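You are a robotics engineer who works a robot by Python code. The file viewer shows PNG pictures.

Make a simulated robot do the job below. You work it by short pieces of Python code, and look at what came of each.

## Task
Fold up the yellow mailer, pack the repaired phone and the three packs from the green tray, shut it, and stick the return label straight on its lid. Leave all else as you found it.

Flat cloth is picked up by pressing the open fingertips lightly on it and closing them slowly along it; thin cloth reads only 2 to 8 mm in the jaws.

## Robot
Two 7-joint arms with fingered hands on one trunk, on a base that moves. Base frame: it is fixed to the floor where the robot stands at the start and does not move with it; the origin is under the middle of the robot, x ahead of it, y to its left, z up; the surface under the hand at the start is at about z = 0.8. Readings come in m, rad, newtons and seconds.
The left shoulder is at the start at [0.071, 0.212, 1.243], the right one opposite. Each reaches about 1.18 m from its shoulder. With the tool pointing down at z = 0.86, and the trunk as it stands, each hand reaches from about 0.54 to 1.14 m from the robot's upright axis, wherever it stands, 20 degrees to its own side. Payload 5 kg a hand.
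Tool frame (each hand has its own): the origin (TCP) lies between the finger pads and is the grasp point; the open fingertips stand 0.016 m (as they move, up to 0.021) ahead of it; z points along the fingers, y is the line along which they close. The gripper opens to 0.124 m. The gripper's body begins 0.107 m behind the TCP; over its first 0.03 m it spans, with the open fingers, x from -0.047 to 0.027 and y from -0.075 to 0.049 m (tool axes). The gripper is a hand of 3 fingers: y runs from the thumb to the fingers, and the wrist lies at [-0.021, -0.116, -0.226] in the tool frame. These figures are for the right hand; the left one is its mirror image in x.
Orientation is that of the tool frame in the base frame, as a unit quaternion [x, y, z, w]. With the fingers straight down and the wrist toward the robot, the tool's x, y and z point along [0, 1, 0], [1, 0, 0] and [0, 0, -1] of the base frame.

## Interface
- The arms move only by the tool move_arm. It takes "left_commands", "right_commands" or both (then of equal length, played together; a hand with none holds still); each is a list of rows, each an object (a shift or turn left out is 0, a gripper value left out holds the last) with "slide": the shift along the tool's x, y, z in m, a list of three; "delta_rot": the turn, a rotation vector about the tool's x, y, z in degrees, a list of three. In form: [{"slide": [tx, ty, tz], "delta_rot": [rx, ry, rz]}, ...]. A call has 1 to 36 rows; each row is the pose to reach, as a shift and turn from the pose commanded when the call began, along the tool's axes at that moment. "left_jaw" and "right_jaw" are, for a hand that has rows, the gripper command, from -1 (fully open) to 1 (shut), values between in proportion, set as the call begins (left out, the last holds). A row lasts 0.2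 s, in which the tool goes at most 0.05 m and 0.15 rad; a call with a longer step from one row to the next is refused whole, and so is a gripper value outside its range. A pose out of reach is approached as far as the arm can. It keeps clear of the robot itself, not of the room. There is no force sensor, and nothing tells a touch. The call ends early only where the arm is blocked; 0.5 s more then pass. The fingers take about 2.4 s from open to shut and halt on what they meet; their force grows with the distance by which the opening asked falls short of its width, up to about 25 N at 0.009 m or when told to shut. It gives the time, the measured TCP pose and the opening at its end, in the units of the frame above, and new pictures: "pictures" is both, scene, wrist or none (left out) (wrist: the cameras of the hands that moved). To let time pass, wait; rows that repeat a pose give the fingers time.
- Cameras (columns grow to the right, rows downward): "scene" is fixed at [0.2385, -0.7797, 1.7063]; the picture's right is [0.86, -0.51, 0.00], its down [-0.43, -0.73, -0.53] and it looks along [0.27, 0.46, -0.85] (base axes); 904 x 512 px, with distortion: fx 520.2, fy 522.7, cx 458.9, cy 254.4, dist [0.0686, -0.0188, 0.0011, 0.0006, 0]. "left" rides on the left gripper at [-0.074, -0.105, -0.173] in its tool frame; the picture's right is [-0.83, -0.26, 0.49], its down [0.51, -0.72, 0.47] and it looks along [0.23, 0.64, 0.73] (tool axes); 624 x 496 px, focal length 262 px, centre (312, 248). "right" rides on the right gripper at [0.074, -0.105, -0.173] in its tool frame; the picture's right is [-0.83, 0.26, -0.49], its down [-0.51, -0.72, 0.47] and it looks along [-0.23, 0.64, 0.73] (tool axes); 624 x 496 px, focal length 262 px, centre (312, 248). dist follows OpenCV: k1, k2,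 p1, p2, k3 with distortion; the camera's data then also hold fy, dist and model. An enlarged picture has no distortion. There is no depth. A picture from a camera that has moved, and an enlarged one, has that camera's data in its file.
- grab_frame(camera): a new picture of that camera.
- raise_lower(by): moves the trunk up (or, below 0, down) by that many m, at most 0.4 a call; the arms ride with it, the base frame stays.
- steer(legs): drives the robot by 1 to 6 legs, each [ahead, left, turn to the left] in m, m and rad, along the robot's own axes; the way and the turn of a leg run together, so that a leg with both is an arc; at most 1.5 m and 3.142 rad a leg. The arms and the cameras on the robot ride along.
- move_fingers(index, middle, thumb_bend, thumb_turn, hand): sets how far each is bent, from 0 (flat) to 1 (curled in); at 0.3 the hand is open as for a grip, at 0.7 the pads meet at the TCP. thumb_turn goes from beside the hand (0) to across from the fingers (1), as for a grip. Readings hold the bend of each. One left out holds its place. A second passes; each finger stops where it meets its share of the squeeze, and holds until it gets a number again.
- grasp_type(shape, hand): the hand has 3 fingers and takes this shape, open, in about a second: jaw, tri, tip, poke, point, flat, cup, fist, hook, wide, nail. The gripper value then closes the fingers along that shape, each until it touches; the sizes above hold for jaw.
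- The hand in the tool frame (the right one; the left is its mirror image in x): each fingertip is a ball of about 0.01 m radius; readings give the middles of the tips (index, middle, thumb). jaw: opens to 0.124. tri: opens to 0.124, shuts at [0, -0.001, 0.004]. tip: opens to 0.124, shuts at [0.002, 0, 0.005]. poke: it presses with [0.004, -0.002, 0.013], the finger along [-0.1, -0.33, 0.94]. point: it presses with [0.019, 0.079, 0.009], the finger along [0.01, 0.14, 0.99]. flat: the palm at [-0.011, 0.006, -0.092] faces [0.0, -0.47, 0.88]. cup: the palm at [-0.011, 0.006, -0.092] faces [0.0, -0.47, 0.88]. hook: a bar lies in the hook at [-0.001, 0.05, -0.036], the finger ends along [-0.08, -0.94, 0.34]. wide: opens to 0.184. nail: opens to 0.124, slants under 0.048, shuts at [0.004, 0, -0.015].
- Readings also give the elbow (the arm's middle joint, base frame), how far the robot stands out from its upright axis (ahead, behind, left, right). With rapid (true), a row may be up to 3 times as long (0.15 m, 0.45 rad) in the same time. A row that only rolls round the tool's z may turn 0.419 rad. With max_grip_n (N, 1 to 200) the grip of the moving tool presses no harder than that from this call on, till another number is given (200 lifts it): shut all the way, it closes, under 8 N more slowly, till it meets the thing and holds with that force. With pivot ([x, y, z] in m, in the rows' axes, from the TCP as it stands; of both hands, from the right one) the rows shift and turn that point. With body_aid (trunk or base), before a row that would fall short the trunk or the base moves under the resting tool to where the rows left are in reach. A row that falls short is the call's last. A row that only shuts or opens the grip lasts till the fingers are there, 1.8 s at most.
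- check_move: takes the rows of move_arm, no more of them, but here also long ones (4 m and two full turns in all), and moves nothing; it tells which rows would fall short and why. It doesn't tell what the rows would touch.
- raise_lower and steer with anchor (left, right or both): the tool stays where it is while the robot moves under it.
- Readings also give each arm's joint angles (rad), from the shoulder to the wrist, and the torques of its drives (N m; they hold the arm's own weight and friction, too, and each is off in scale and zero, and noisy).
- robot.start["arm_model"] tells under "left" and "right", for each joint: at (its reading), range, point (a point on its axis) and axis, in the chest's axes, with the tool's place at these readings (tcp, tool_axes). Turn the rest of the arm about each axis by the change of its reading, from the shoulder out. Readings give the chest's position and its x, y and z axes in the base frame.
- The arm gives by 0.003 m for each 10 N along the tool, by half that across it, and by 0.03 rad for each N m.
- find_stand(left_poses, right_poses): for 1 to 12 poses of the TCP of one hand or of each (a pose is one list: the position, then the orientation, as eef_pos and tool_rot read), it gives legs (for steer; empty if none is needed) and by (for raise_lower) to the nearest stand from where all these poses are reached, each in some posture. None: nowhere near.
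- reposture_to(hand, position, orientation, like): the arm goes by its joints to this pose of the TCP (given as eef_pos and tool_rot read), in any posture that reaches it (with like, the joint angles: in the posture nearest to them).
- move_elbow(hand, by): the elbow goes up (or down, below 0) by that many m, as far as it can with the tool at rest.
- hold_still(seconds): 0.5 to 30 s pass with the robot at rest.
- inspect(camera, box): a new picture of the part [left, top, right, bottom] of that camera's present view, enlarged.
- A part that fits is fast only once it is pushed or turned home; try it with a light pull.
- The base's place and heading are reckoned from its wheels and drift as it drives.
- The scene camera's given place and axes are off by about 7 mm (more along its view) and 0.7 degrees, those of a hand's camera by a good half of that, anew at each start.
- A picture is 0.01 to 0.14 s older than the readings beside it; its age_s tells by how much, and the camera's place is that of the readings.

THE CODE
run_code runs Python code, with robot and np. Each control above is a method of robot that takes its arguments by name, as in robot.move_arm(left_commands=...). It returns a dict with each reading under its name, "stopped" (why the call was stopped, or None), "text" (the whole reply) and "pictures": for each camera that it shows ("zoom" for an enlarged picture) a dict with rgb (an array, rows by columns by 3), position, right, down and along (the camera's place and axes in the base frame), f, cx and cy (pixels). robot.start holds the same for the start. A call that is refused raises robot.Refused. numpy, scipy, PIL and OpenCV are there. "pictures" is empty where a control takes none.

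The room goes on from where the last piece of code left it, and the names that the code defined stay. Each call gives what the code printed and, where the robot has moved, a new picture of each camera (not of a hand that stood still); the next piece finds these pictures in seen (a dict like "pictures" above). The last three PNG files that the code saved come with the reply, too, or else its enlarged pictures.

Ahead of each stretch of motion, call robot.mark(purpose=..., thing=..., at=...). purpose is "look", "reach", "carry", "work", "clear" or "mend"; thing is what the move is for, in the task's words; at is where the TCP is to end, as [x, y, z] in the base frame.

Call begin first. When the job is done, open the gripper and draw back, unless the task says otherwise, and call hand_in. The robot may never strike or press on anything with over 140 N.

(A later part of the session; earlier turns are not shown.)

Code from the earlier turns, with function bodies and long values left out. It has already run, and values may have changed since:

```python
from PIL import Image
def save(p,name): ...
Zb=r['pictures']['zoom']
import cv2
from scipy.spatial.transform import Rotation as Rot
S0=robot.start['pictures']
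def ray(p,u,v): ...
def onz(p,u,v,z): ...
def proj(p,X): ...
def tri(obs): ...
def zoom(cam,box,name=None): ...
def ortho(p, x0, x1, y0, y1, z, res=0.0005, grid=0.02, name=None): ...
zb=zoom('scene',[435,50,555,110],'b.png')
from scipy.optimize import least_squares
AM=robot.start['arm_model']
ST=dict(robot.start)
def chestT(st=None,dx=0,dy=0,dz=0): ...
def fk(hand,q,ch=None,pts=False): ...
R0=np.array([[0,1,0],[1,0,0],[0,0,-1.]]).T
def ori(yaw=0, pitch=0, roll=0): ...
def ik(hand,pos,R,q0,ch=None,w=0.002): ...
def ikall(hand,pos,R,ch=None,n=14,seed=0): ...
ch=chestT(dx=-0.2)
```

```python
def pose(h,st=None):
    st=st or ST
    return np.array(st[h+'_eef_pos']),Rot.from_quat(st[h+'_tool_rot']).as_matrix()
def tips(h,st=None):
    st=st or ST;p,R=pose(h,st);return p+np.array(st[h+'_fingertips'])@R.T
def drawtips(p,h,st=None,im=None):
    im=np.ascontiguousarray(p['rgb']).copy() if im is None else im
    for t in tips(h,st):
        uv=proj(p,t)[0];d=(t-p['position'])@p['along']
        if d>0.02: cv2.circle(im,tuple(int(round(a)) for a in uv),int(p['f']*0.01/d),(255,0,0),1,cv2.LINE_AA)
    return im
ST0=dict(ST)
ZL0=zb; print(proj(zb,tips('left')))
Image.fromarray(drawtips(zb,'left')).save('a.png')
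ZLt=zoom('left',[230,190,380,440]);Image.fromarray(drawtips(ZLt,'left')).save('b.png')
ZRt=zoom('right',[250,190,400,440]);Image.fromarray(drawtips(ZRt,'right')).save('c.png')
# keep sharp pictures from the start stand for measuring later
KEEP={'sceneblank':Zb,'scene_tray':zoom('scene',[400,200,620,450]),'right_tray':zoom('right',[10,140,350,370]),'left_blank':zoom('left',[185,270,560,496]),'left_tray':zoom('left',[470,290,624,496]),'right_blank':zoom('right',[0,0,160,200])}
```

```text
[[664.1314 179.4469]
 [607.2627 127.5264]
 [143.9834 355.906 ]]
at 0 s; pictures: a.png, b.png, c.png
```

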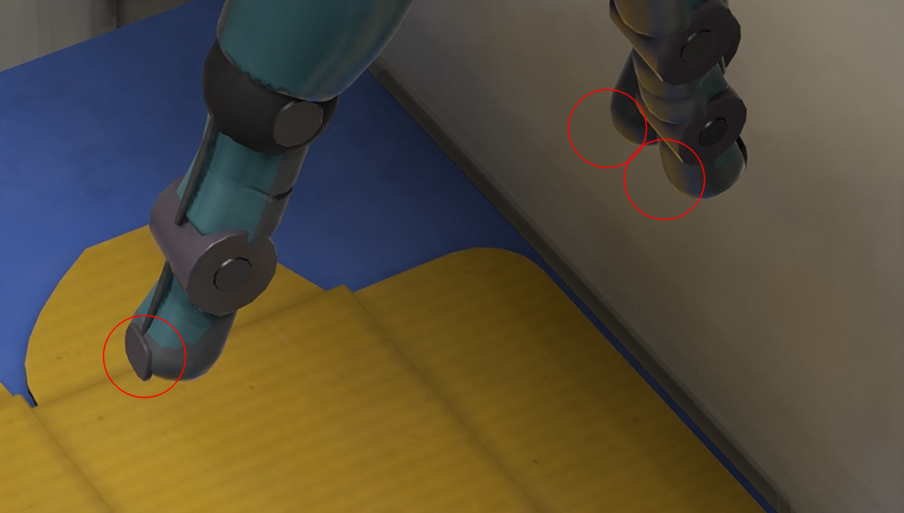

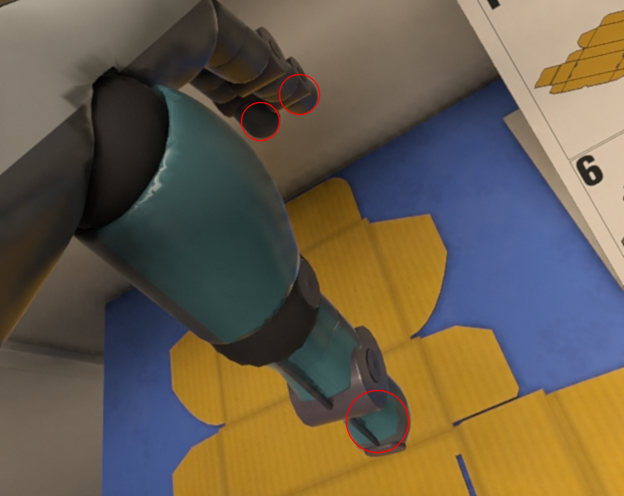

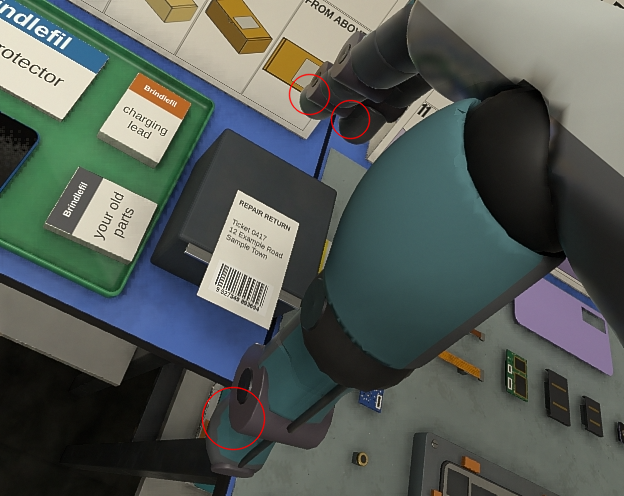

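```python
from scipy.spatial.transform import Slerp
CMD={}
def upd(r,sync=()):
    global ST
    ST={**ST,**{k:v for k,v in r.items() if k!='pictures'}}
    for h in sync: CMD[h]=pose(h)
    if r.get('stopped'): print('STOPPED:',r['stopped'])
    return r
def show(*hs):
    for h in hs or('left','right'):
        p,R=pose(h);c=CMD[h]
        print(h,'pos',p,'err mm',((p-c[0])*1000).round(1),'rot err',np.degrees(Rot.from_matrix(R@c[1].T).as_rotvec()).round(1),'gap',ST[h+'_finger_gap'],'bend',ST[h+'_bend'])
        print('   tips',tips(h).tolist() and tips(h).round(4).tolist(),'\n   tool tips',ST[h+'_fingertips'],'\n   q',ST[h+'_joint angles'],'tq',ST[h+'_joint torques'],'elbow',ST[h+'_elbow'])
robot.mark(purpose='reach',thing='yellow mailer',at=[0.45,-0.05,0.83])
r=upd(robot.steer(legs=[[-0.15,0,0]]),('left','right'));print(r['text'])
r=upd(robot.grasp_type(shape='nail',hand='right'));show()
```

```text
clock: 2.0
left_eef_pos: [0.5334, -0.134, 1.0651]
left_tool_rot: [0.708, 0.706, 0.0, 0.001]
left_finger_gap: 0.1237
left_shape: jaw
left_bend: [0.3, 0.3, 0.3, 0.97]
left_fingertips: [[-0.0087, 0.0715, 0.0038], [0.0164, 0.0715, 0.0053], [0.0001, -0.0724, 0.0027]]
left_joint angles: [2.037, 0.319, -1.468, 1.906, 0.955, -1.66, 1.525]
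left_joint torques: [44.25, -5.47, 17.97, 1.32, -0.86, 0.62, -0.28]
left_elbow: [0.3892, 0.3268, 1.2478]
right_eef_pos: [0.2506, -0.5694, 1.0607]
right_tool_rot: [0.708, 0.707, 0.001, 0.0]
right_finger_gap: 0.1237
right_shape: jaw
right_bend: [0.3, 0.3, 0.3, 0.97]
right_fingertips: [[0.0098, 0.0708, 0.0036], [-0.0157, 0.0726, 0.0052], [0.0, -0.072, 0.0022]]
right_joint angles: [0.693, 2.559, -0.977, 2.32, 0.469, 0.133, 1.592]
right_joint torques: [4.76, 28.26, 8.14, -5.83, 0.02, 0.07, 0.31]
right_elbow: [-0.143, -0.498, 1.6203]
trunk travel left (down, up): [-0.438, 0.126]
robot x, y, heading: [-0.1482, -0.0016, -0.002]
stands out: [0.776, 0.26, 0.397, 0.654]
chest position: [-0.0931, 0.0002, 1.2517]
chest axes: [[0.8922, -0.0025, -0.4516], [0.0028, 1.0, 0.0001], [0.4516, -0.0013, 0.8922]]
left pos [ 0.5332 -0.1338  1.0653] err mm [-0.2  0.2  0.2] rot err [0. 0. 0.] gap 0.1237 bend [0.3, 0.3, 0.3, 0.97]
   tips [[0.6047, -0.1427, 1.0616], [0.6048, -0.1176, 1.0601], [0.4608, -0.1335, 1.0625]] 
   tool tips [[-0.0087, 0.0715, 0.0038], [0.0164, 0.0715, 0.0053], [0.0001, -0.0724, 0.0027]] 
   q [2.037, 0.319, -1.468, 1.906, 0.955, -1.66, 1.525] tq [45.14, -5.54, 17.88, 1.27, -0.54, 0.69, -0.3] elbow [0.3892, 0.3268, 1.2478]
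right pos [ 0.2505 -0.5692  1.061 ] err mm [-0.1  0.2  0.3] rot err [0. 0. 0.] gap 0.1159 bend [0.31, 0.92, 0.3, 0.97]
   tips [[0.3206, -0.5694, 1.0581], [0.2467, -0.5826, 1.1156], [0.1785, -0.5691, 1.0587]] 
   tool tips [[-0.0001, 0.0701, 0.003], [-0.0133, -0.0037, -0.0546], [0.0, -0.072, 0.0022]] 
   q [0.693, 2.559, -0.977, 2.32, 0.469, 0.133, 1.592] tq [5.2, 28.81, 7.92, -6.77, 0.09, 0.07, 0.27] elbow [-0.1438, -0.4971, 1.6224]
at 3 s; pictures: scene, right, left
```

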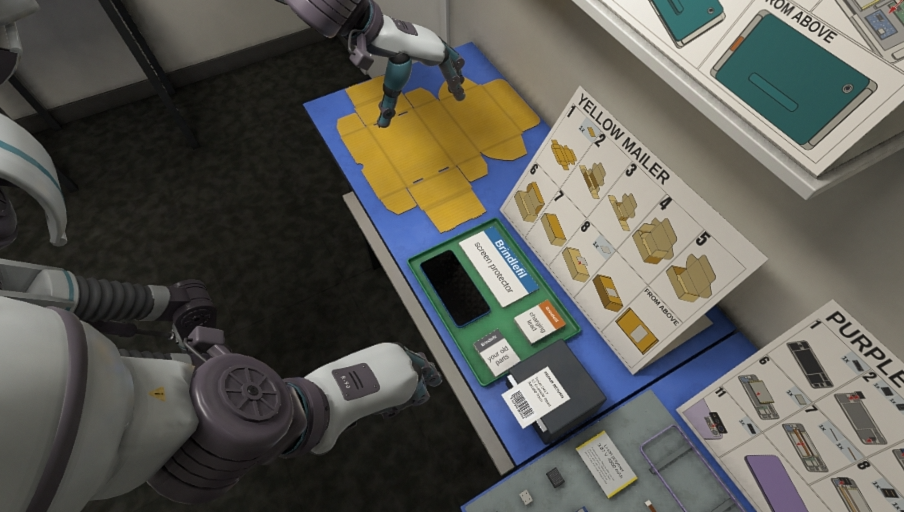

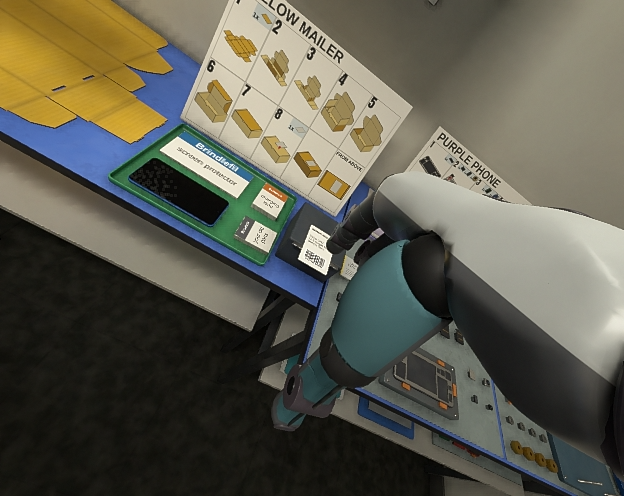

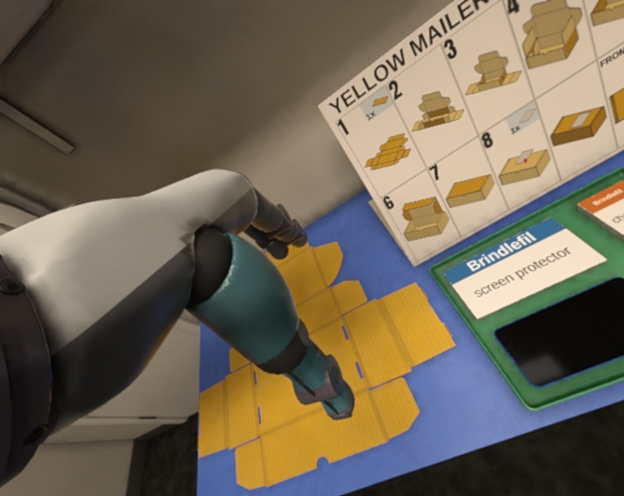

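```python
ST1=dict(ST)
K1={'s_blank':zoom('scene',[320,60,560,240]),'s_tray':zoom('scene',[400,215,620,445]),
    'l_blank':zoom('left',[190,230,470,496]),'l_tray':zoom('left',[420,160,624,420]),
    'r_blank':zoom('right',[0,0,190,160]),'r_tray':zoom('right',[100,120,360,290])}
ortho(K1['l_blank'],0.40,0.92,-0.26,0.30,0.80,0.0005,name='a.png')
ortho(K1['s_tray'],0.40,0.70,-0.70,-0.22,0.80,0.0005,name='b.png')
ortho(K1['l_tray'],0.40,0.70,-0.70,-0.22,0.80,0.0005,name='c.png');
```

```text
at 5 s; pictures: a.png, b.png, c.png
```

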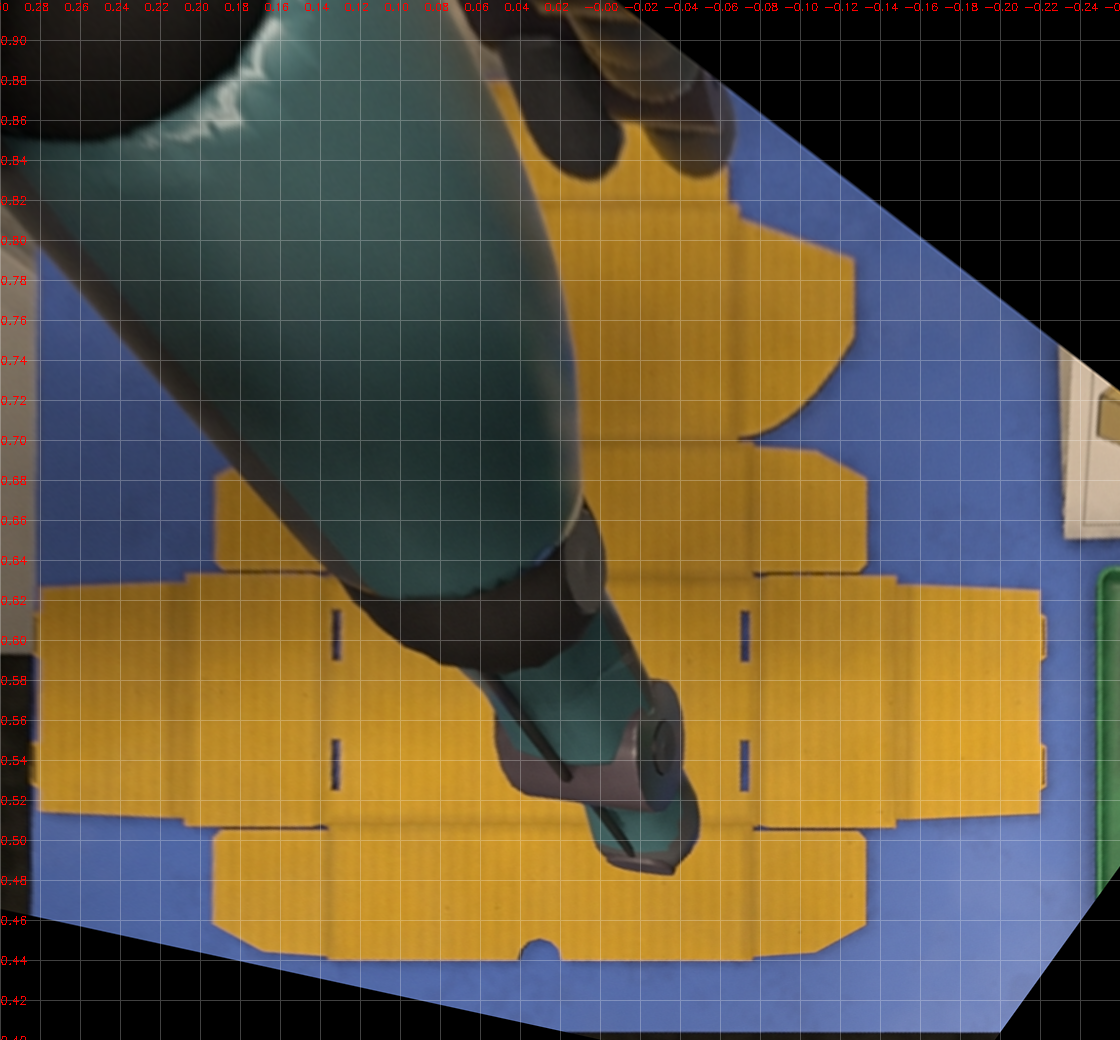

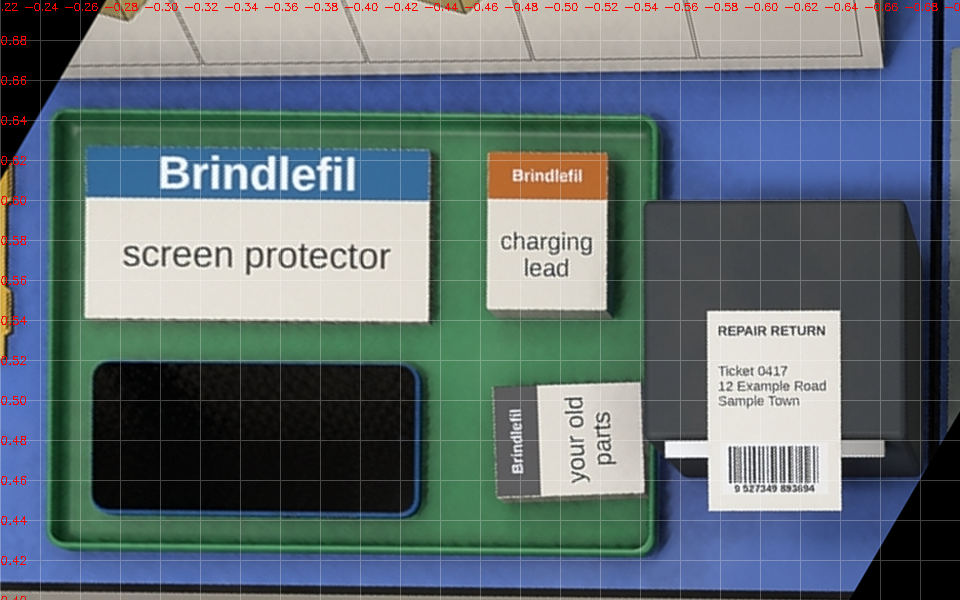

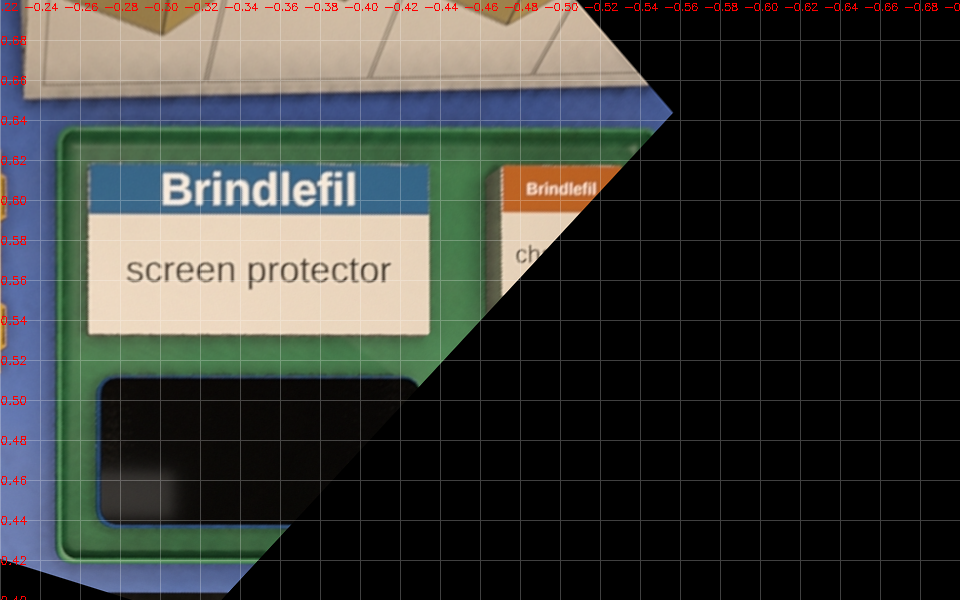

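```python
def patch(p,c,half,res=0.0004):
    n=int(half/res);g=np.arange(-n,n+1)*res
    X,Y=np.meshgrid(c[0]-g,c[1]-g,indexing='ij')
    uv=proj(p,np.stack([X.ravel(),Y.ravel(),np.full(X.size,c[2])],1)).astype(np.float32).reshape(2*n+1,2*n+1,2)
    H,W=p['rgb'].shape[:2]
    ok=(uv[...,0]>0)&(uv[...,0]<W-1)&(uv[...,1]>0)&(uv[...,1]<H-1)
    im=cv2.remap(np.ascontiguousarray(p['rgb']),uv[...,0],uv[...,1],cv2.INTER_CUBIC).astype(np.float32)
    return im,ok
def match(pref,cref,p,c,half=0.011,srch=0.016,res=0.0004):
    T,ok=patch(pref,cref,half,res)
    I,ok2=patch(p,c,half+srch,res)
    if ok.mean()<1 or ok2.mean()<0.6: return None
    T=cv2.GaussianBlur(T[...,0],(0,0),1.5);I=cv2.GaussianBlur(I[...,0],(0,0),1.2)
    m=cv2.matchTemplate(I,T,cv2.TM_CCOEFF_NORMED);_,s,_,(j,i)=cv2.minMaxLoc(m)
    if not(0<i<m.shape[0]-1 and 0<j<m.shape[1]-1): return None
    di=(m[i-1,j]-m[i+1,j])/(2*(m[i-1,j]-2*m[i,j]+m[i+1,j]));dj=(m[i,j-1]-m[i,j+1])/(2*(m[i,j-1]-2*m[i,j]+m[i,j+1]))
    k=(m.shape[0]-1)/2
    X=np.array([c[0]-(i+di-k)*res,c[1]-(j+dj-k)*res,c[2]])
    return proj(p,X)[0],s
# landmarks in the scene view's plane coordinates
LMs={'slotR1':(0.612,-0.073,.8),'slotR2':(0.546,-0.073,.8),'slotL1':(0.615,0.134,.8),'slotL2':(0.549,0.134,.8),
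'cornRf':(0.632,-0.222,.8),'cornRn':(0.522,-0.222,.8),'stepRf':(0.640,-0.150,.8),'stepRn':(0.516,-0.150,.8),'notch':(0.455,0.031,.8),
'earFR':(0.46,-0.128,.8),'earFL':(0.462,0.19,.8),'earBR':(0.697,-0.128,.8),'earBL':(0.70,0.187,.8),'dustR':(0.803,-0.129,.8),'tuckR':(0.83,-0.069,.8),'stepLn':(0.52,0.21,.8),'stepLf':(0.644,0.21,.8),'cornLn':(0.527,0.283,.8)}
LMt={'B':(0.613,-0.306,.804),'fil':(0.613,-0.39,.804),'scr':(0.572,-0.286,.804),'tor':(0.572,-0.408,.804),'spc':(0.542,-0.432,.804),'spc2':(0.542,-0.264,.804),
'chB':(0.607,-0.482,.82),'lead':(0.562,-0.494,.82),'old':(0.487,-0.515,.82),'oldB':(0.468,-0.483,.82),'ph':(0.515,-0.27,.806),'lab':(0.512,-0.595,.87),'bar':(0.445,-0.595,.87),'card':(0.662,-0.236,.8)}
views={'l0':('left',0,[KEEP['left_blank'],KEEP['left_tray']]),'l1':('left',1,[K1['l_blank'],K1['l_tray']]),'r0':('right',0,[KEEP['right_blank'],KEEP['right_tray']]),'r1':('right',1,[K1['r_blank'],K1['r_tray']])}
OBS=[];LM0={}
for L,ref in((LMs,K1['s_blank']),(LMt,K1['s_tray'])):
    for k,c in L.items():
        c=np.array(c);got=[]
        for vn,(cam,ep,ps) in views.items():
            best=None
            for p in ps:
                m=match(ref,c,p,c+[-0.009,-0.002,0])
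                if m and m[1]>0.86 and(best is None or m[1]>best[1][1]): best=(p,m)
            if best: got.append((k,cam,ep,best[0],best[1][0]));print(k,vn,round(best[1][1],2),end=' | ')
        if got:
            OBS+=got+[(k,'scene',1,ref,proj(ref,c)[0])];LM0[k]=c
        print()
```

```text
slotR1 l0 0.99 | slotR1 l1 0.99 | slotR1 r0 0.99 | slotR1 r1 0.99 | 
slotR2 l1 0.99 | slotR2 r1 1.0 | 
slotL1 l0 0.99 | slotL1 l1 0.99 | 

cornRf l0 0.99 | cornRf l1 0.99 | cornRf r0 1.0 | cornRf r1 1.0 | 
cornRn l0 0.99 | cornRn l1 0.99 | cornRn r0 0.99 | cornRn r1 0.99 | 
stepRf l0 1.0 | stepRf l1 1.0 | stepRf r0 1.0 | stepRf r1 1.0 | 
stepRn l1 1.0 | stepRn r1 0.99 | 
notch l1 0.99 | 
earFR l1 0.99 | earFR r1 0.99 | 
earFL l1 0.97 | 
earBR l0 1.0 | earBR l1 0.99 | earBR r0 1.0 | earBR r1 1.0 | 
earBL l0 1.0 | 
dustR l0 0.98 | dustR l1 0.98 | dustR r0 0.99 | dustR r1 0.99 | 
tuckR l0 0.98 | tuckR l1 0.99 | tuckR r0 0.99 | tuckR r1 0.99 | 
stepLn l1 1.0 | 

cornLn l1 1.0 | 
B l0 1.0 | B l1 0.99 | B r0 0.99 | B r1 0.99 | 
fil l1 0.99 | fil r0 0.98 | fil r1 0.99 | 
scr l0 0.97 | scr l1 0.99 | scr r0 0.98 | scr r1 0.98 | 
tor l1 0.98 | tor r0 0.98 | tor r1 0.98 | 
spc l1 0.99 | spc r0 0.99 | spc r1 0.99 | 
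spc2 l0 0.99 | spc2 l1 0.99 | spc2 r0 1.0 | spc2 r1 0.99 | 
chB l1 0.99 | chB r0 0.99 | chB r1 0.99 | 
lead r0 0.94 | lead r1 0.93 | 
old r0 0.96 | old r1 0.97 | 
oldB r0 0.97 | oldB r1 0.97 | 
ph l0 0.95 | ph l1 0.97 | ph r0 0.98 | ph r1 0.99 | 
lab r0 0.99 | lab r1 1.0 | 
bar r0 0.95 | bar r1 0.95 |
at 5 s; pictures: none, as the robot has not moved
```

```python
CAL={'scene':np.zeros(6),'left':np.zeros(6),'right':np.zeros(6)}
def fixp(p,c,drift=None):
    A=np.stack([p['right'],p['down'],p['along']],1)
    U,_,Vt=np.linalg.svd(A);A=U@Vt
    pos=np.array(p['position'])+A@c[3:];A=A@Rot.from_rotvec(c[:3]).as_matrix()
    if drift is not None:
        Rz=Rot.from_euler('z',drift[2]).as_matrix();pos=Rz@pos+[drift[0],drift[1],0];A=Rz@A
    return {**p,'position':pos,'right':A[:,0],'down':A[:,1],'along':A[:,2]}
FT=[('scene',0,ZL0,(703,157),tips('left',ST0)[0]),('scene',0,ZL0,(178,337),tips('left',ST0)[2]),
    ('left',0,ZLt,(298,94),tips('left',ST0)[0]),('left',0,ZLt,(260,120),tips('left',ST0)[1]),('left',0,ZLt,(378,422),tips('left',ST0)[2]),
    ('right',0,ZRt,(313,98),tips('right',ST0)[0]),('right',0,ZRt,(356,124),tips('right',ST0)[1]),('right',0,ZRt,(236,432),tips('right',ST0)[2])]
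def perp(p,uv,X):
    c=X-p['position'];z=c@p['along']
    return np.array([c@p['right']-z*(uv[0]-p['cx'])/p['f'],c@p['down']-z*(uv[1]-p['cy'])/p['f']])
def BA(planar,verbose=True):
    names=list(LM0)
    def un(x): return {'scene':x[:6],'left':x[6:12],'right':x[12:18]},x[18:21],x[21],dict(zip(names,x[22:].reshape(-1,3)))
    def f(x):
        C,dr,zt,L=un(x);r=[]
        for k,cam,ep,p,uv in OBS:
            r+=list(perp(fixp(p,C[cam],dr if(ep==0 and cam!='scene')else None),uv,L[k])/0.0006)
        for cam,ep,p,uv,X in FT:
            if cam=='scene' and ep==0: X=Rot.from_euler('z',dr[2]).apply(X)+[dr[0],dr[1],0]
            r+=list(perp(fixp(p,C[cam]),uv,X)/0.001)
        r+=list(C['scene']/([0.01]*3+[0.006]*3))+list(C['left']/([0.005]*3+[0.003]*3))+list(C['right']/([0.005]*3+[0.003]*3))+list(dr/[0.003,0.003,0.005])
        r+=[(L[k][2]-zt)/0.0004 for k in names if k in planar]
        return np.array(r)
    x0=np.r_[np.zeros(21),0.8,np.concatenate([LM0[k] for k in names])]
    s=least_squares(f,x0,loss='soft_l1',x_scale=0.002,max_nfev=30)
    C,dr,zt,L=un(s.x)
    cov=np.linalg.inv(s.jac.T@s.jac)
    if verbose: print('rms',np.sqrt(np.mean(s.fun**2)),C,dr,'z',zt,'+-',np.sqrt(cov[21,21]))
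    return C,dr,zt,L
CAL,DR,ZT,LM=BA(LMs)
for k in LM: print(k,LM[k])
```

```text
rms 0.7989462882889656 {'scene': array([-0.0038, -0.0085, -0.0018,  0.0006, -0.002 ,  0.0106]), 'left': array([ 0.0042,  0.0061,  0.0007, -0.0016,  0.0004, -0.0049]), 'right': array([ 0.0035, -0.0136, -0.0005,  0.0009, -0.0013,  0.0042])} [-0.0003 -0.0008  0.0016] z 0.8038714407997991 +- 0.00257855648626629
slotR1 [ 0.5998 -0.0762  0.804 ]
slotR2 [ 0.5348 -0.076   0.8038]
slotL1 [0.6012 0.1274 0.8038]
cornRf [ 0.62   -0.2228  0.8039]
cornRn [ 0.5118 -0.2232  0.804 ]
stepRf [ 0.6275 -0.1516  0.8038]
stepRn [ 0.5058 -0.1519  0.8038]
notch [0.4444 0.0266 0.8039]
earFR [ 0.4506 -0.1305  0.8038]
earFL [0.4511 0.1836 0.8038]
earBR [ 0.6832 -0.13    0.8039]
earBL [0.6844 0.1792 0.8039]
dustR [ 0.7867 -0.1309  0.8039]
tuckR [ 0.8129 -0.0717  0.8038]
stepLn [0.5075 0.2027 0.8039]
cornLn [0.514  0.2743 0.8039]
B [ 0.6005 -0.3072  0.8111]
fil [ 0.6012 -0.3892  0.8105]
scr [ 0.5602 -0.2879  0.8112]
tor [ 0.5611 -0.4071  0.8108]
spc [ 0.5319 -0.4307  0.8107]
spc2 [ 0.5309 -0.2663  0.811 ]
chB [ 0.599  -0.4767  0.8187]
lead [ 0.5549 -0.4889  0.8187]
old [ 0.4814 -0.5096  0.8175]
oldB [ 0.4622 -0.4782  0.818 ]
ph [ 0.5063 -0.2704  0.8092]
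lab [ 0.5041 -0.5908  0.8763]
bar [ 0.4386 -0.5912  0.8758]
at 5 s; pictures: none, as the robot has not moved
```

```python
def F(p,cam): return fixp(p,CAL[cam])
def Zm(cam,box,name=None): return F(zoom(cam,box,name),cam)
def lerp_path(start,wps,n):
    # wps: list of (pos,R); returns n poses at even 'effort' along the polyline, corners rounded a little
    P=np.array([start[0]]+[w[0] for w in wps],float);Rs=Rot.from_matrix([start[1]]+[w[1] for w in wps])
    d=np.maximum(np.linalg.norm(np.diff(P,axis=0),axis=1),(Rs[1:]*Rs[:-1].inv()).magnitude()/3)+1e-6
    s=np.r_[0,np.cumsum(d)];t=np.linspace(0,1,n+1)[1:]
    if n>=5: t=0.6*t+0.4*(t*t*(3-2*t))
    t=np.clip(t*s[-1],0,s[-1]);sl=Slerp(s,Rs)
    return [(np.array([np.interp(a,s,P[:,k]) for k in range(3)]),sl(a).as_matrix()) for a in t],s[-1]
def rows(h,poses):
    p0,R0_=CMD[h]
    return [{'slide':(R0_.T@(p-p0)).tolist(),'delta_rot':np.degrees(Rot.from_matrix(R0_.T@R).as_rotvec()).tolist()} for p,R in poses]
def play(L=None,R=None,check=False,**kw):
    if L is not None and R is not None:
        n=max(len(L),len(R));L=list(L)+[L[-1]]*(n-len(L));R=list(R)+[R[-1]]*(n-len(R))
    a={}
    if L is not None:a['left_commands']=rows('left',L)
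    if R is not None:a['right_commands']=rows('right',R)
    if check: 
        r=robot.check_move(**a);print(r['text']);return r
    r=upd(robot.move_arm(**a,**kw))
    for h,X in(('left',L),('right',R)):
        if X is not None:
            CMD[h]=(np.array(X[-1][0],float),X[-1][1])
            if r.get('stopped'): CMD[h]=pose(h)
    return r
def plan(h,wps,step=0.035,n=None):
    wps=[(np.array(p,float),CMD[h][1] if R is None else R) for p,R in wps]
    _,l=lerp_path(CMD[h],wps,1)
    return lerp_path(CMD[h],wps,n or max(1,int(np.ceil(l/step))))[0]
def go(L=None,R=None,step=0.035,check=False,**kw):
    n=max(len(plan(h,w,step)) for h,w in(('left',L),('right',R)) if w is not None)
    return play(plan('left',L,n=n) if L is not None else None,plan('right',R,n=n) if R is not None else None,check,**kw)
def jaw(w): return float(np.clip(1-2*w/0.124,-1,1))
RL=ori(-85,0);RR=ori(0,15)
go(L=[([0.56,0.03,0.97],ori(-55)),([0.572,0.085,0.86],RL)],R=[([0.33,-0.2,0.97],ori(0,10)),([0.41,-0.025,0.87],RR)],check=True)
for q,el,mg in ikall('right',[0.41,-0.025,0.87],RR): print('  ',q.round(2),el.round(2),round(mg,2))
```

```text
right hand would fall short: row 5, 6, 7, 8, 9, 10, 11, 12, 13, 14, 15, 16, 17, 18 (row 5: joint 4 at its end (1 is at the shoulder); short by 0.035 m and 0.017 rad; another posture of the arm reaches the last pose; with body_aid the robot looks for a place from which the rows are in reach)
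left fingertips at the last pose, as now bent (base frame): [[0.569, 0.013, 0.856], [0.594, 0.015, 0.855], [0.566, 0.156, 0.858]]
right fingertips at the last pose, as now bent (base frame): [[0.479, -0.024, 0.885], [0.391, -0.038, 0.924], [0.341, -0.025, 0.849]]
   [ 0.42 -0.04 -0.46  2.4  -0.39 -1.51  0.27] [-0.06 -0.18  0.76] 0.11
   [ 0.39 -0.11 -0.42  2.4  -0.41 -1.48  0.19] [-0.08 -0.14  0.77] 0.11
   [ 0.53  0.15 -0.57  2.4  -0.33 -1.59  0.48] [-0.02 -0.26  0.77] 0.11
   [ 0.57  0.21 -0.61  2.4  -0.3  -1.62  0.56] [ 0.   -0.29  0.78] 0.11
   [ 0.68  0.35 -0.73  2.4  -0.23 -1.66  0.74] [ 0.05 -0.35  0.8 ] 0.11
   [ 0.28 -0.4  -0.3   2.4  -0.46 -1.34 -0.11] [-0.12 -0.02  0.81] 0.0
   [ 0.28 -0.4  -0.3   2.4  -0.46 -1.34 -0.11] [-0.12 -0.01  0.81] 0.0
   [ 0.28 -0.4  -0.3   2.4  -0.46 -1.34 -0.11] [-0.12 -0.01  0.81] 0.0
   [ 1.43  0.69 -1.49  2.4   0.11 -1.72  1.52] [ 0.25 -0.49  1.02] 0.11
   [ 1.93  0.62 -1.99  2.4  -2.86  1.63 -1.2 ] [ 0.33 -0.46  1.18] 0.0
   [ 1.93  0.62 -1.99  2.4  -2.86  1.63 -1.2 ] [ 0.33 -0.46  1.18] 0.0
   [ 1.93  0.62 -2.    2.4  -2.86  1.63 -1.2 ] [ 0.33 -0.46  1.18] 0.0
at 8 s; pictures: scene
```

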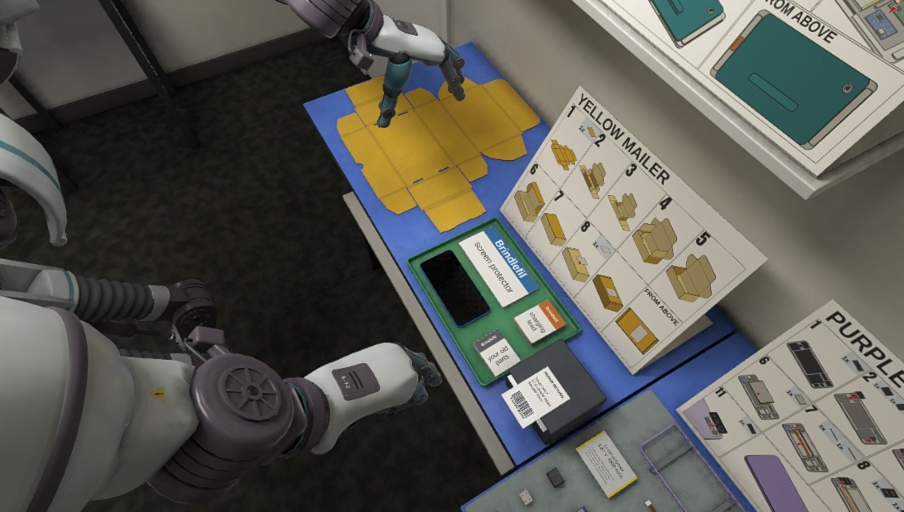

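```python
qr,e=ik('right',np.array([0.43,-0.025,0.89]),RR,[1.2,0.62,-1.25,2.35,0,-1.6,1.3]);print(qr,e)
q0=np.array(ST['right_joint angles'])
for t in np.linspace(0,1,9):
    p,R,P=fk('right',q0+(qr-q0)*t,pts=True);print(p,R[:,2].round(2),'elbow',P[3].round(2),'wrist',P[5].round(2))
robot.mark(purpose='reach',thing='yellow mailer',at=[0.572,0.085,0.83])
r=go(L=[([0.56,0.03,0.97],ori(-55)),([0.572,0.085,0.85],RL)],left_jaw=jaw(0.04),step=0.04);show('left')
```

```text
[ 1.2262  0.6376 -1.2066  2.3828  0.072  -1.7311  1.29  ] 3.321714671462239e-06
[ 0.2495 -0.5687  1.0607] [ 0.  0. -1.] elbow [-0.14 -0.5   1.62] wrist [ 0.13 -0.59  1.29]
[ 0.2731 -0.5601  0.986 ] [ 0.04  0.01 -1.  ] elbow [-0.15 -0.58  1.54] wrist [ 0.15 -0.58  1.21]
[ 0.3041 -0.527   0.9183] [ 0.08  0.01 -1.  ] elbow [-0.13 -0.64  1.44] wrist [ 0.17 -0.54  1.13]
[ 0.3397 -0.4717  0.8639] [ 0.1   0.01 -0.99] elbow [-0.1  -0.68  1.34] wrist [ 0.2  -0.49  1.08]
[ 0.3759 -0.3979  0.8277] [ 0.13  0.01 -0.99] elbow [-0.05 -0.69  1.23] wrist [ 0.23 -0.41  1.04]
[ 0.4078 -0.3105  0.8126] [ 0.16  0.01 -0.99] elbow [ 0.01 -0.67  1.14] wrist [ 0.26 -0.33  1.02]
[ 0.4304 -0.2152  0.8193] [ 0.19  0.01 -0.98] elbow [ 0.07 -0.63  1.06] wrist [ 0.27 -0.23  1.02]
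[ 0.439  -0.118   0.8462] [ 0.23  0.   -0.97] elbow [ 0.14 -0.56  1.  ] wrist [ 0.27 -0.14  1.04]
[ 0.43  -0.025  0.89 ] [ 0.26 -0.   -0.97] elbow [ 0.21 -0.47  0.96] wrist [ 0.26 -0.05  1.08]
left pos [0.5721 0.0859 0.8499] err mm [ 0.1  0.9 -0.1] rot err [-0.2 -0.  -0.4] gap 0.0396 bend [0.57, 0.57, 0.57, 1.0]
   tips [[0.5667, 0.0554, 0.8444], [0.5893, 0.0579, 0.8459], [0.5694, 0.1169, 0.8457]] 
   tool tips [[-0.0078, 0.03, 0.0056], [0.0149, 0.0293, 0.0041], [-0.0002, -0.0311, 0.0041]] 
   q [1.707, 0.766, -1.463, 1.641, 1.765, -0.958, -0.773] tq [44.92, -1.74, 17.98, 2.84, 1.48, 1.22, -0.18] elbow [0.2768, 0.5189, 1.1283]
at 11 s; pictures: scene, left
```

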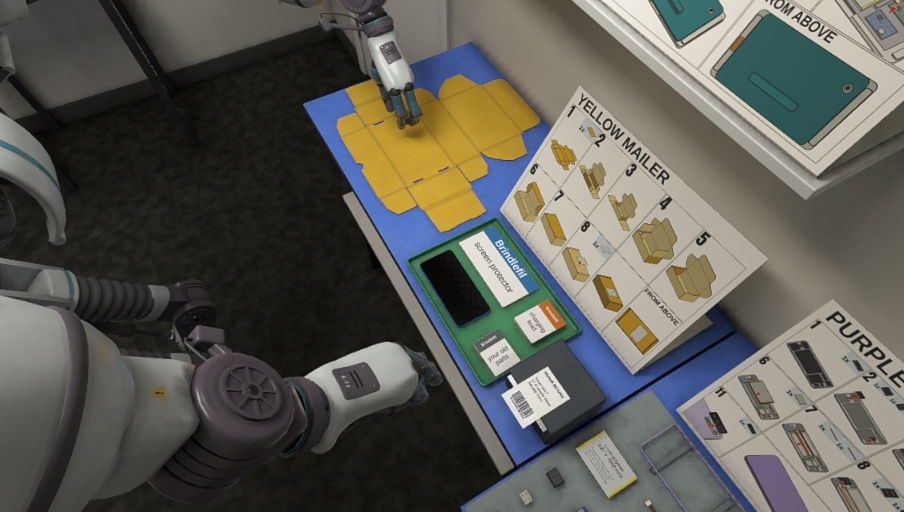

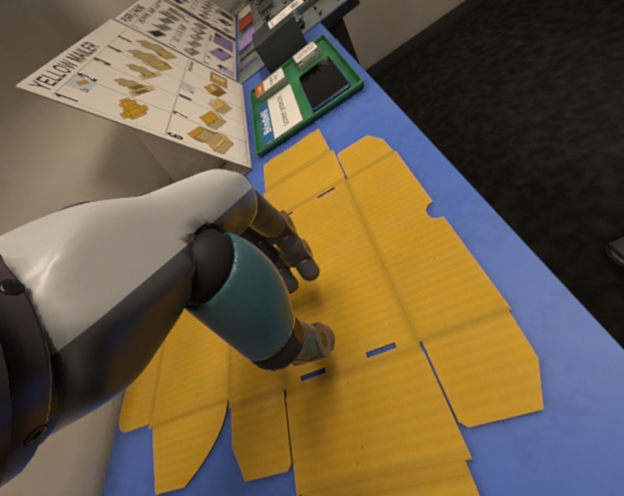

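```python
pl=zoom('left',[230,110,560,496])
for k in LMs:
    if k in LM0:
        m=match(K1['s_blank'],LM0[k],pl,LM[k]*[1,1,0]+[0,0,0.802],srch=0.01)
        if m and m[1]>0.95: OBS.append((k,'left',1,pl,m[0]));print(k,round(m[1],2),end=' ')
pl=zoom('left',[230,30,380,170])
for k in('B','scr','spc','spc2','ph'):
        m=match(K1['s_tray'],LM0[k],pl,LM[k],srch=0.01)
        if m and m[1]>0.9: OBS.append((k,'left',1,pl,m[0]));print(k,round(m[1],2),end=' ')
CAL,DR,ZT,LM=BA(LMs)
for tgt,Rr in(([0.43,-0.12,1.0],ori(0,5)),([0.46,-0.10,0.97],ori(0,10))):
    qr,e=ik('right',np.array(tgt),Rr,[1.5,0.8,-1.4,2.35,0,-1.5,1.4]);print(qr,e)
    for t in np.linspace(0,1,7):
        p,R,P=fk('right',q0+(qr-q0)*t,pts=True);print(p,R[:,2].round(2),'elbow',P[3].round(2),'wrist',P[5].round(2))
```

```text
slotR2 0.98 cornRf 0.96 cornRn 0.96 stepRf 0.98 stepRn 0.99 notch 0.98 earFR 0.98 earFL 0.99 earBL 1.0 stepLn 1.0 B 0.97 scr 0.96 spc2 0.98 rms 0.7954789194477366 {'scene': array([-0.0025, -0.0039, -0.0007, -0.0034, -0.001 ,  0.0113]), 'left': array([ 0.01  ,  0.0058,  0.0014, -0.0008,  0.0009, -0.006 ]), 'right': array([ 0.0035, -0.0115,  0.0025,  0.0006, -0.0013,  0.004 ])} [-0.0005 -0.0012  0.0016] z 0.8058635437000562 +- 0.0009234889789101715
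[ 1.6191  0.9112 -1.2067  2.4568  0.6963 -1.6677  1.3643] 1.5926067927519047e-05
[ 0.2505 -0.5685  1.0641] [ 0. -0. -1.] elbow [-0.14 -0.5   1.62] wrist [ 0.13 -0.59  1.29]
[ 0.2917 -0.5525  1.0025] [ 0.11  0.05 -0.99] elbow [-0.17 -0.59  1.52] wrist [ 0.15 -0.57  1.21]
[ 0.3398 -0.5014  0.9524] [ 0.15  0.1  -0.98] elbow [-0.15 -0.66  1.4 ] wrist [ 0.19 -0.52  1.16]
[ 0.3872 -0.4199  0.9247] [ 0.15  0.14 -0.98] elbow [-0.09 -0.69  1.29] wrist [ 0.24 -0.44  1.13]
[ 0.4231 -0.3193  0.9251] [ 0.12  0.15 -0.98] elbow [-0.   -0.68  1.2 ] wrist [ 0.28 -0.35  1.13]
[ 0.4386 -0.2145  0.9524] [ 0.09  0.11 -0.99] elbow [ 0.11 -0.64  1.14] wrist [ 0.3  -0.25  1.17]
[ 0.43 -0.12  1.  ] [ 0.09 -0.   -1.  ] elbow [ 0.22 -0.57  1.13] wrist [ 0.29 -0.14  1.21]
[ 1.5682  0.86   -1.2676  2.4058  0.5051 -1.6227  1.3749] 1.1834382206994217e-05
[ 0.2505 -0.5685  1.0641] [ 0. -0. -1.] elbow [-0.14 -0.5   1.62] wrist [ 0.13 -0.59  1.29]
[ 0.289  -0.556   0.9946] [ 0.1   0.04 -0.99] elbow [-0.16 -0.6   1.52] wrist [ 0.15 -0.57  1.21]
[ 0.3383 -0.5064  0.9361] [ 0.14  0.08 -0.99] elbow [-0.14 -0.66  1.4 ] wrist [ 0.19 -0.52  1.14]
[ 0.3907 -0.4243  0.901 ] [ 0.16  0.11 -0.98] elbow [-0.09 -0.69  1.28] wrist [ 0.24 -0.45  1.1 ]
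[ 0.435  -0.3201  0.8962] [ 0.15  0.11 -0.98] elbow [ 0.01 -0.68  1.19] wrist [ 0.28 -0.35  1.1 ]
[ 0.4604 -0.2075  0.9213] [ 0.15  0.08 -0.99] elbow [ 0.12 -0.63  1.12] wrist [ 0.31 -0.23  1.13]
[ 0.46 -0.1   0.97] [ 0.17 -0.   -0.98] elbow [ 0.23 -0.55  1.1 ] wrist [ 0.31 -0.12  1.17]
at 13 s; pictures: 043_zoom.png, 044_zoom.png
```

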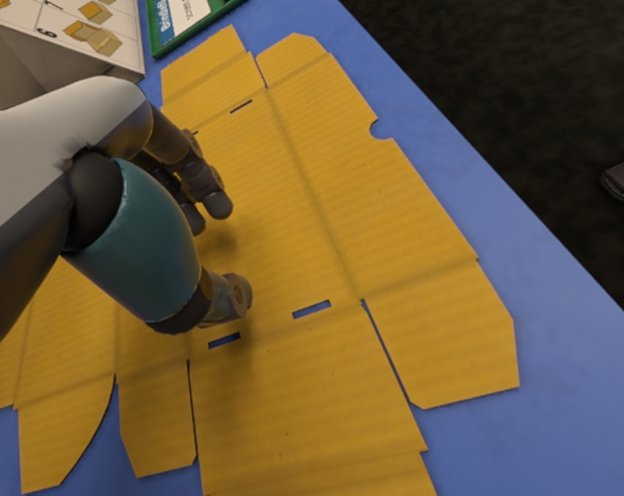

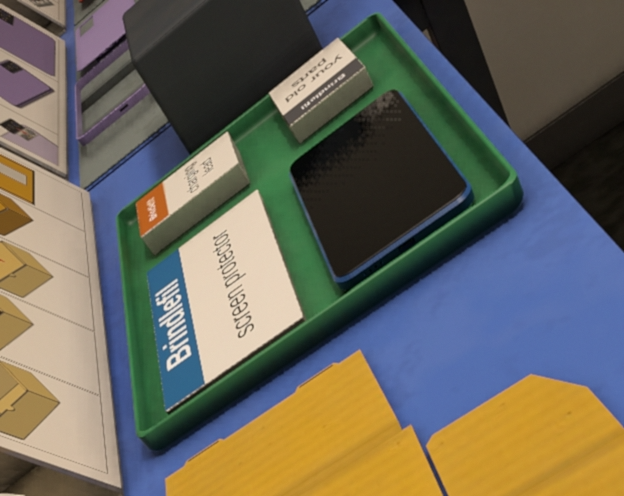

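```python
def quat(R): return Rot.from_matrix(R).as_quat().tolist()
tgt=[0.44,-0.12,0.99];Rr=ori(0,7)
qr,e=ik('right',np.array(tgt),Rr,[1.5,0.8,-1.4,2.35,0.3,-1.6,1.4])
robot.mark(purpose='reach',thing='yellow mailer',at=[0.44,-0.025,0.85])
r=upd(robot.reposture_to(hand='right',position=tgt,orientation=quat(Rr),like=qr.tolist()),('right',));show('right')
r=go(L=[([0.572,0.085,0.826],RL)],R=[([0.435,-0.05,0.92],RR),([0.44,-0.025,0.85],RR)],right_jaw=jaw(0.04),step=0.025);show()
```

```text
right pos [ 0.44   -0.1196  0.9906] err mm [0. 0. 0.] rot err [0. 0. 0.] gap 0.1159 bend [0.31, 0.93, 0.3, 0.97]
   tips [[0.5101, -0.1206, 0.9964], [0.4281, -0.1322, 1.0471], [0.3688, -0.1196, 0.9798]] 
   tool tips [[-0.001, 0.0703, 0.0027], [-0.0127, -0.005, -0.0575], [0.0, -0.072, 0.0022]] 
   q [1.59, 0.908, -1.21, 2.445, 0.63, -1.648, 1.353] tq [31.17, 5.7, 16.38, 4.64, -1.5, 0.25, 0.34] elbow [0.2159, -0.5718, 1.1152]
left pos [0.5709 0.084  0.8259] err mm [-1.1 -1.  -0.1] rot err [-0.1 -0.  -0.3] gap 0.0396 bend [0.57, 0.57, 0.57, 1.0]
   tips [[0.5656, 0.0535, 0.8204], [0.5882, 0.056, 0.8219], [0.5682, 0.115, 0.8217]] 
   tool tips [[-0.0078, 0.03, 0.0056], [0.0149, 0.0293, 0.0041], [-0.0002, -0.0311, 0.0041]] 
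   q [1.695, 0.759, -1.487, 1.625, 1.759, -0.929, -0.787] tq [43.54, -0.6, 18.18, 5.0, 1.52, 1.12, -0.16] elbow [0.2741, 0.5136, 1.1186]
right pos [ 0.4403 -0.0232  0.8508] err mm [0.3 1.8 0.8] rot err [-0.1 -0.  -0. ] gap 0.0406 bend [0.68, 0.93, 0.48, 1.0]
   tips [[0.4664, -0.019, 0.872], [0.4206, -0.0358, 0.9051], [0.4049, -0.0211, 0.8582]] 
   tool tips [[0.0042, 0.0307, -0.0137], [-0.0127, -0.005, -0.0575], [0.0021, -0.0323, -0.0163]] 
   q [1.412, 0.684, -1.477, 2.318, 0.094, -1.637, 1.503] tq [30.45, 5.31, 15.22, 10.34, -1.62, 0.3, 0.3] elbow [0.2443, -0.4877, 1.0151]
at 21 s; pictures: scene, right, left
```

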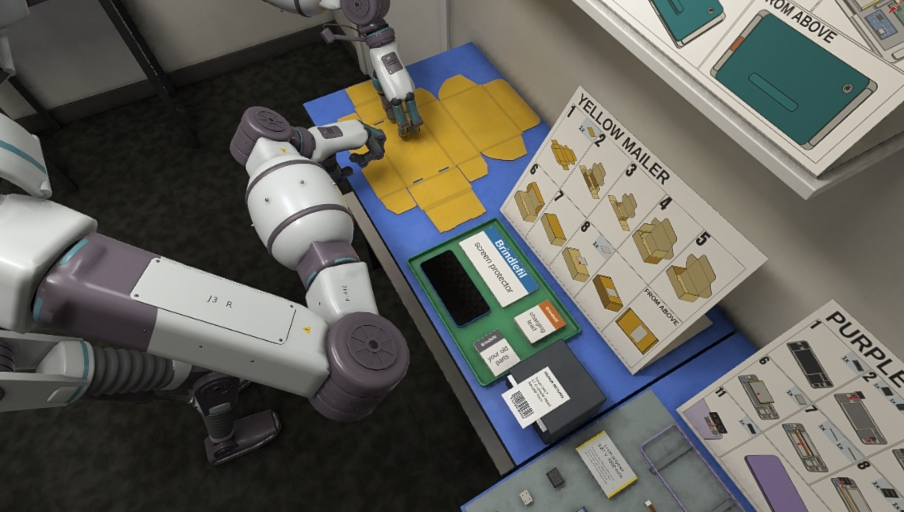

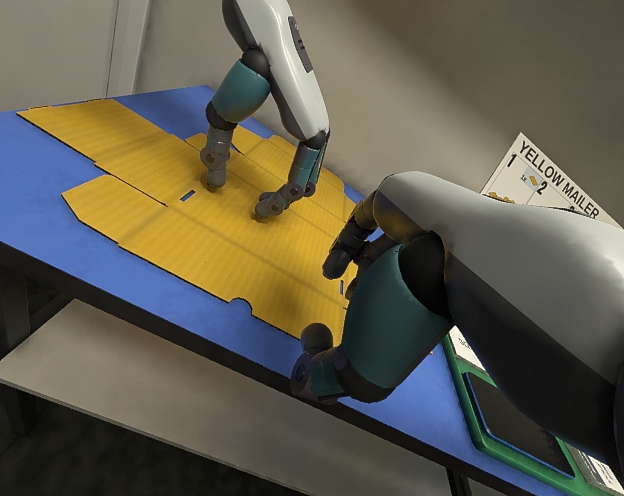

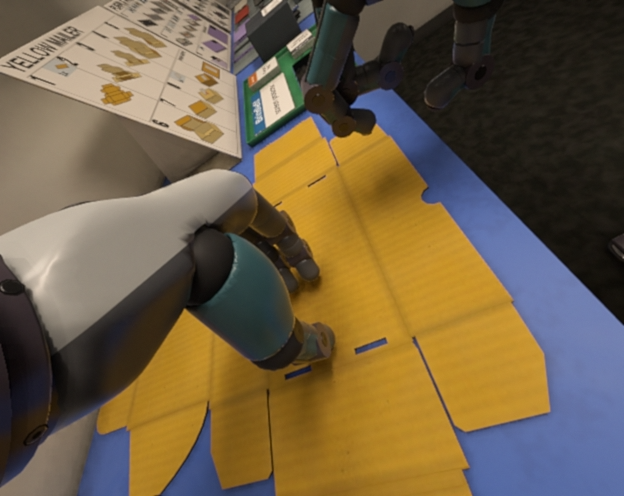

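```python
pa=Zm('left',[290,0,510,150]);Image.fromarray(drawtips(pa,'right')).save('a.png')
pb=Zm('left',[405,20,505,125]);Image.fromarray(drawtips(pb,'right')).save('b.png')
pc=Zm('right',[180,100,340,240]);Image.fromarray(drawtips(pc,'left')).save('c.png')
```

```text
at 21 s; pictures: a.png, b.png, c.png
```

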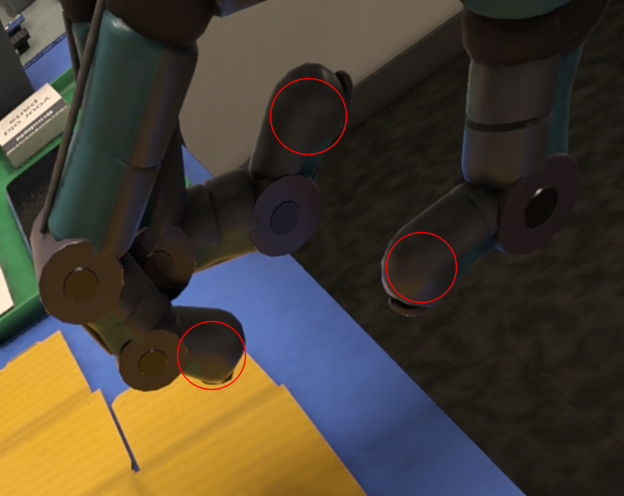

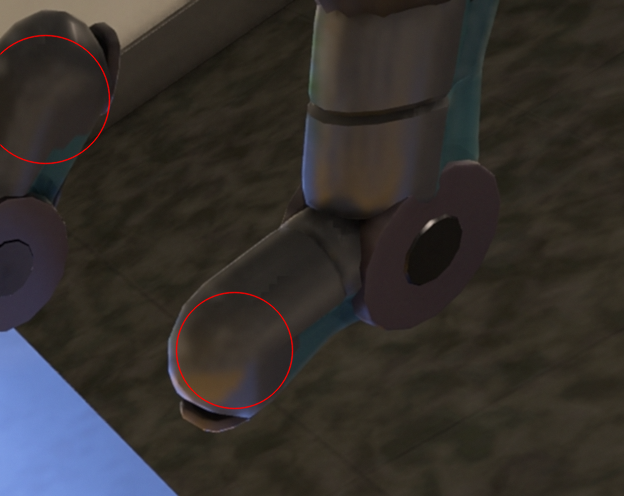

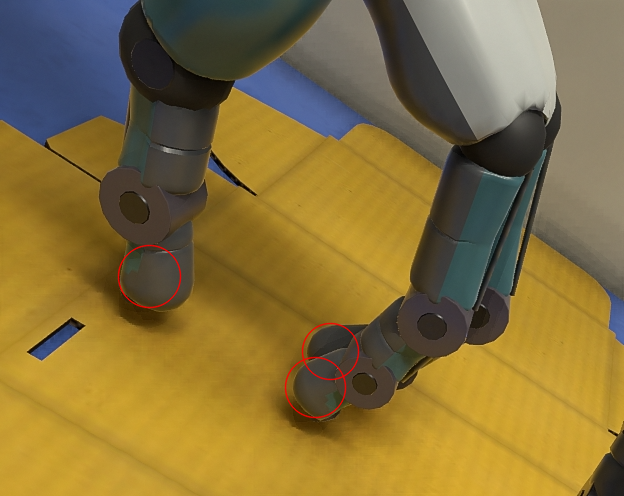

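```python
def on_toolplane(p,u,v,h,x):
    P,R=pose(h);o,d=ray(p,u,v);o=R.T@(o-P);d=R.T@d
    return o+d*(x-o[0])/d[0]
print('thumb ball',on_toolplane(pb,232,352,'right',0.002))
print('thumb IP',on_toolplane(pb,434,249,'right',0.016),'disc edge',on_toolplane(pb,470,160,'right',0.015),on_toolplane(pb,390,329,'right',0.015))
print('nail tip',on_toolplane(pb,183,418,'right',0.002),on_toolplane(pb,205,431,'right',0.005))
print('index PIP',on_toolplane(pa,81,285,'right',0.018),'DIP',on_toolplane(pa,153,361,'right',0.016),'nail',on_toolplane(pa,228,380,'right',0.004),'ball',on_toolplane(pa,214,345,'right',0.004))
print('left hand: thumb IP',on_toolplane(pc,133,206,'left',-0.014),'MCP',on_toolplane(pc,152,62,'left',-0.016),'ball',on_toolplane(pc,157,280,'left',0))
print('index PIP',on_toolplane(pc,433,326,'left',-0.021),'DIP',on_toolplane(pc,365,384,'left',-0.019),'MCP',on_toolplane(pc,505,138,'left',-0.009),'ball',on_toolplane(pc,322,392,'left',-0.008))
pd=Zm('right',[270,310,370,410],'a.png')
pe=Zm('scene',[310,110,430,190],'b.png')
```

```text
thumb ball [ 0.002  -0.0321 -0.0159]
thumb IP [ 0.016  -0.0552 -0.0287] disc edge [ 0.015  -0.0585 -0.0394] [ 0.015  -0.0514 -0.0178]
nail tip [ 0.002  -0.0244 -0.0072] [ 0.005  -0.0271 -0.0052]
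index PIP [ 0.018   0.0648 -0.0511] DIP [ 0.016   0.0501 -0.0247] nail [ 0.004   0.0264 -0.0039] ball [ 0.004   0.0296 -0.0162]
left hand: thumb IP [-0.014  -0.0401 -0.0222] MCP [-0.016  -0.0478 -0.0628] ball [ 0.     -0.0286  0.0042]
index PIP [-0.021   0.0495 -0.0418] DIP [-0.019   0.0419 -0.0116] MCP [-0.009   0.0397 -0.0955] ball [-0.008   0.0326  0.0059]
at 21 s; pictures: a.png, b.png
```

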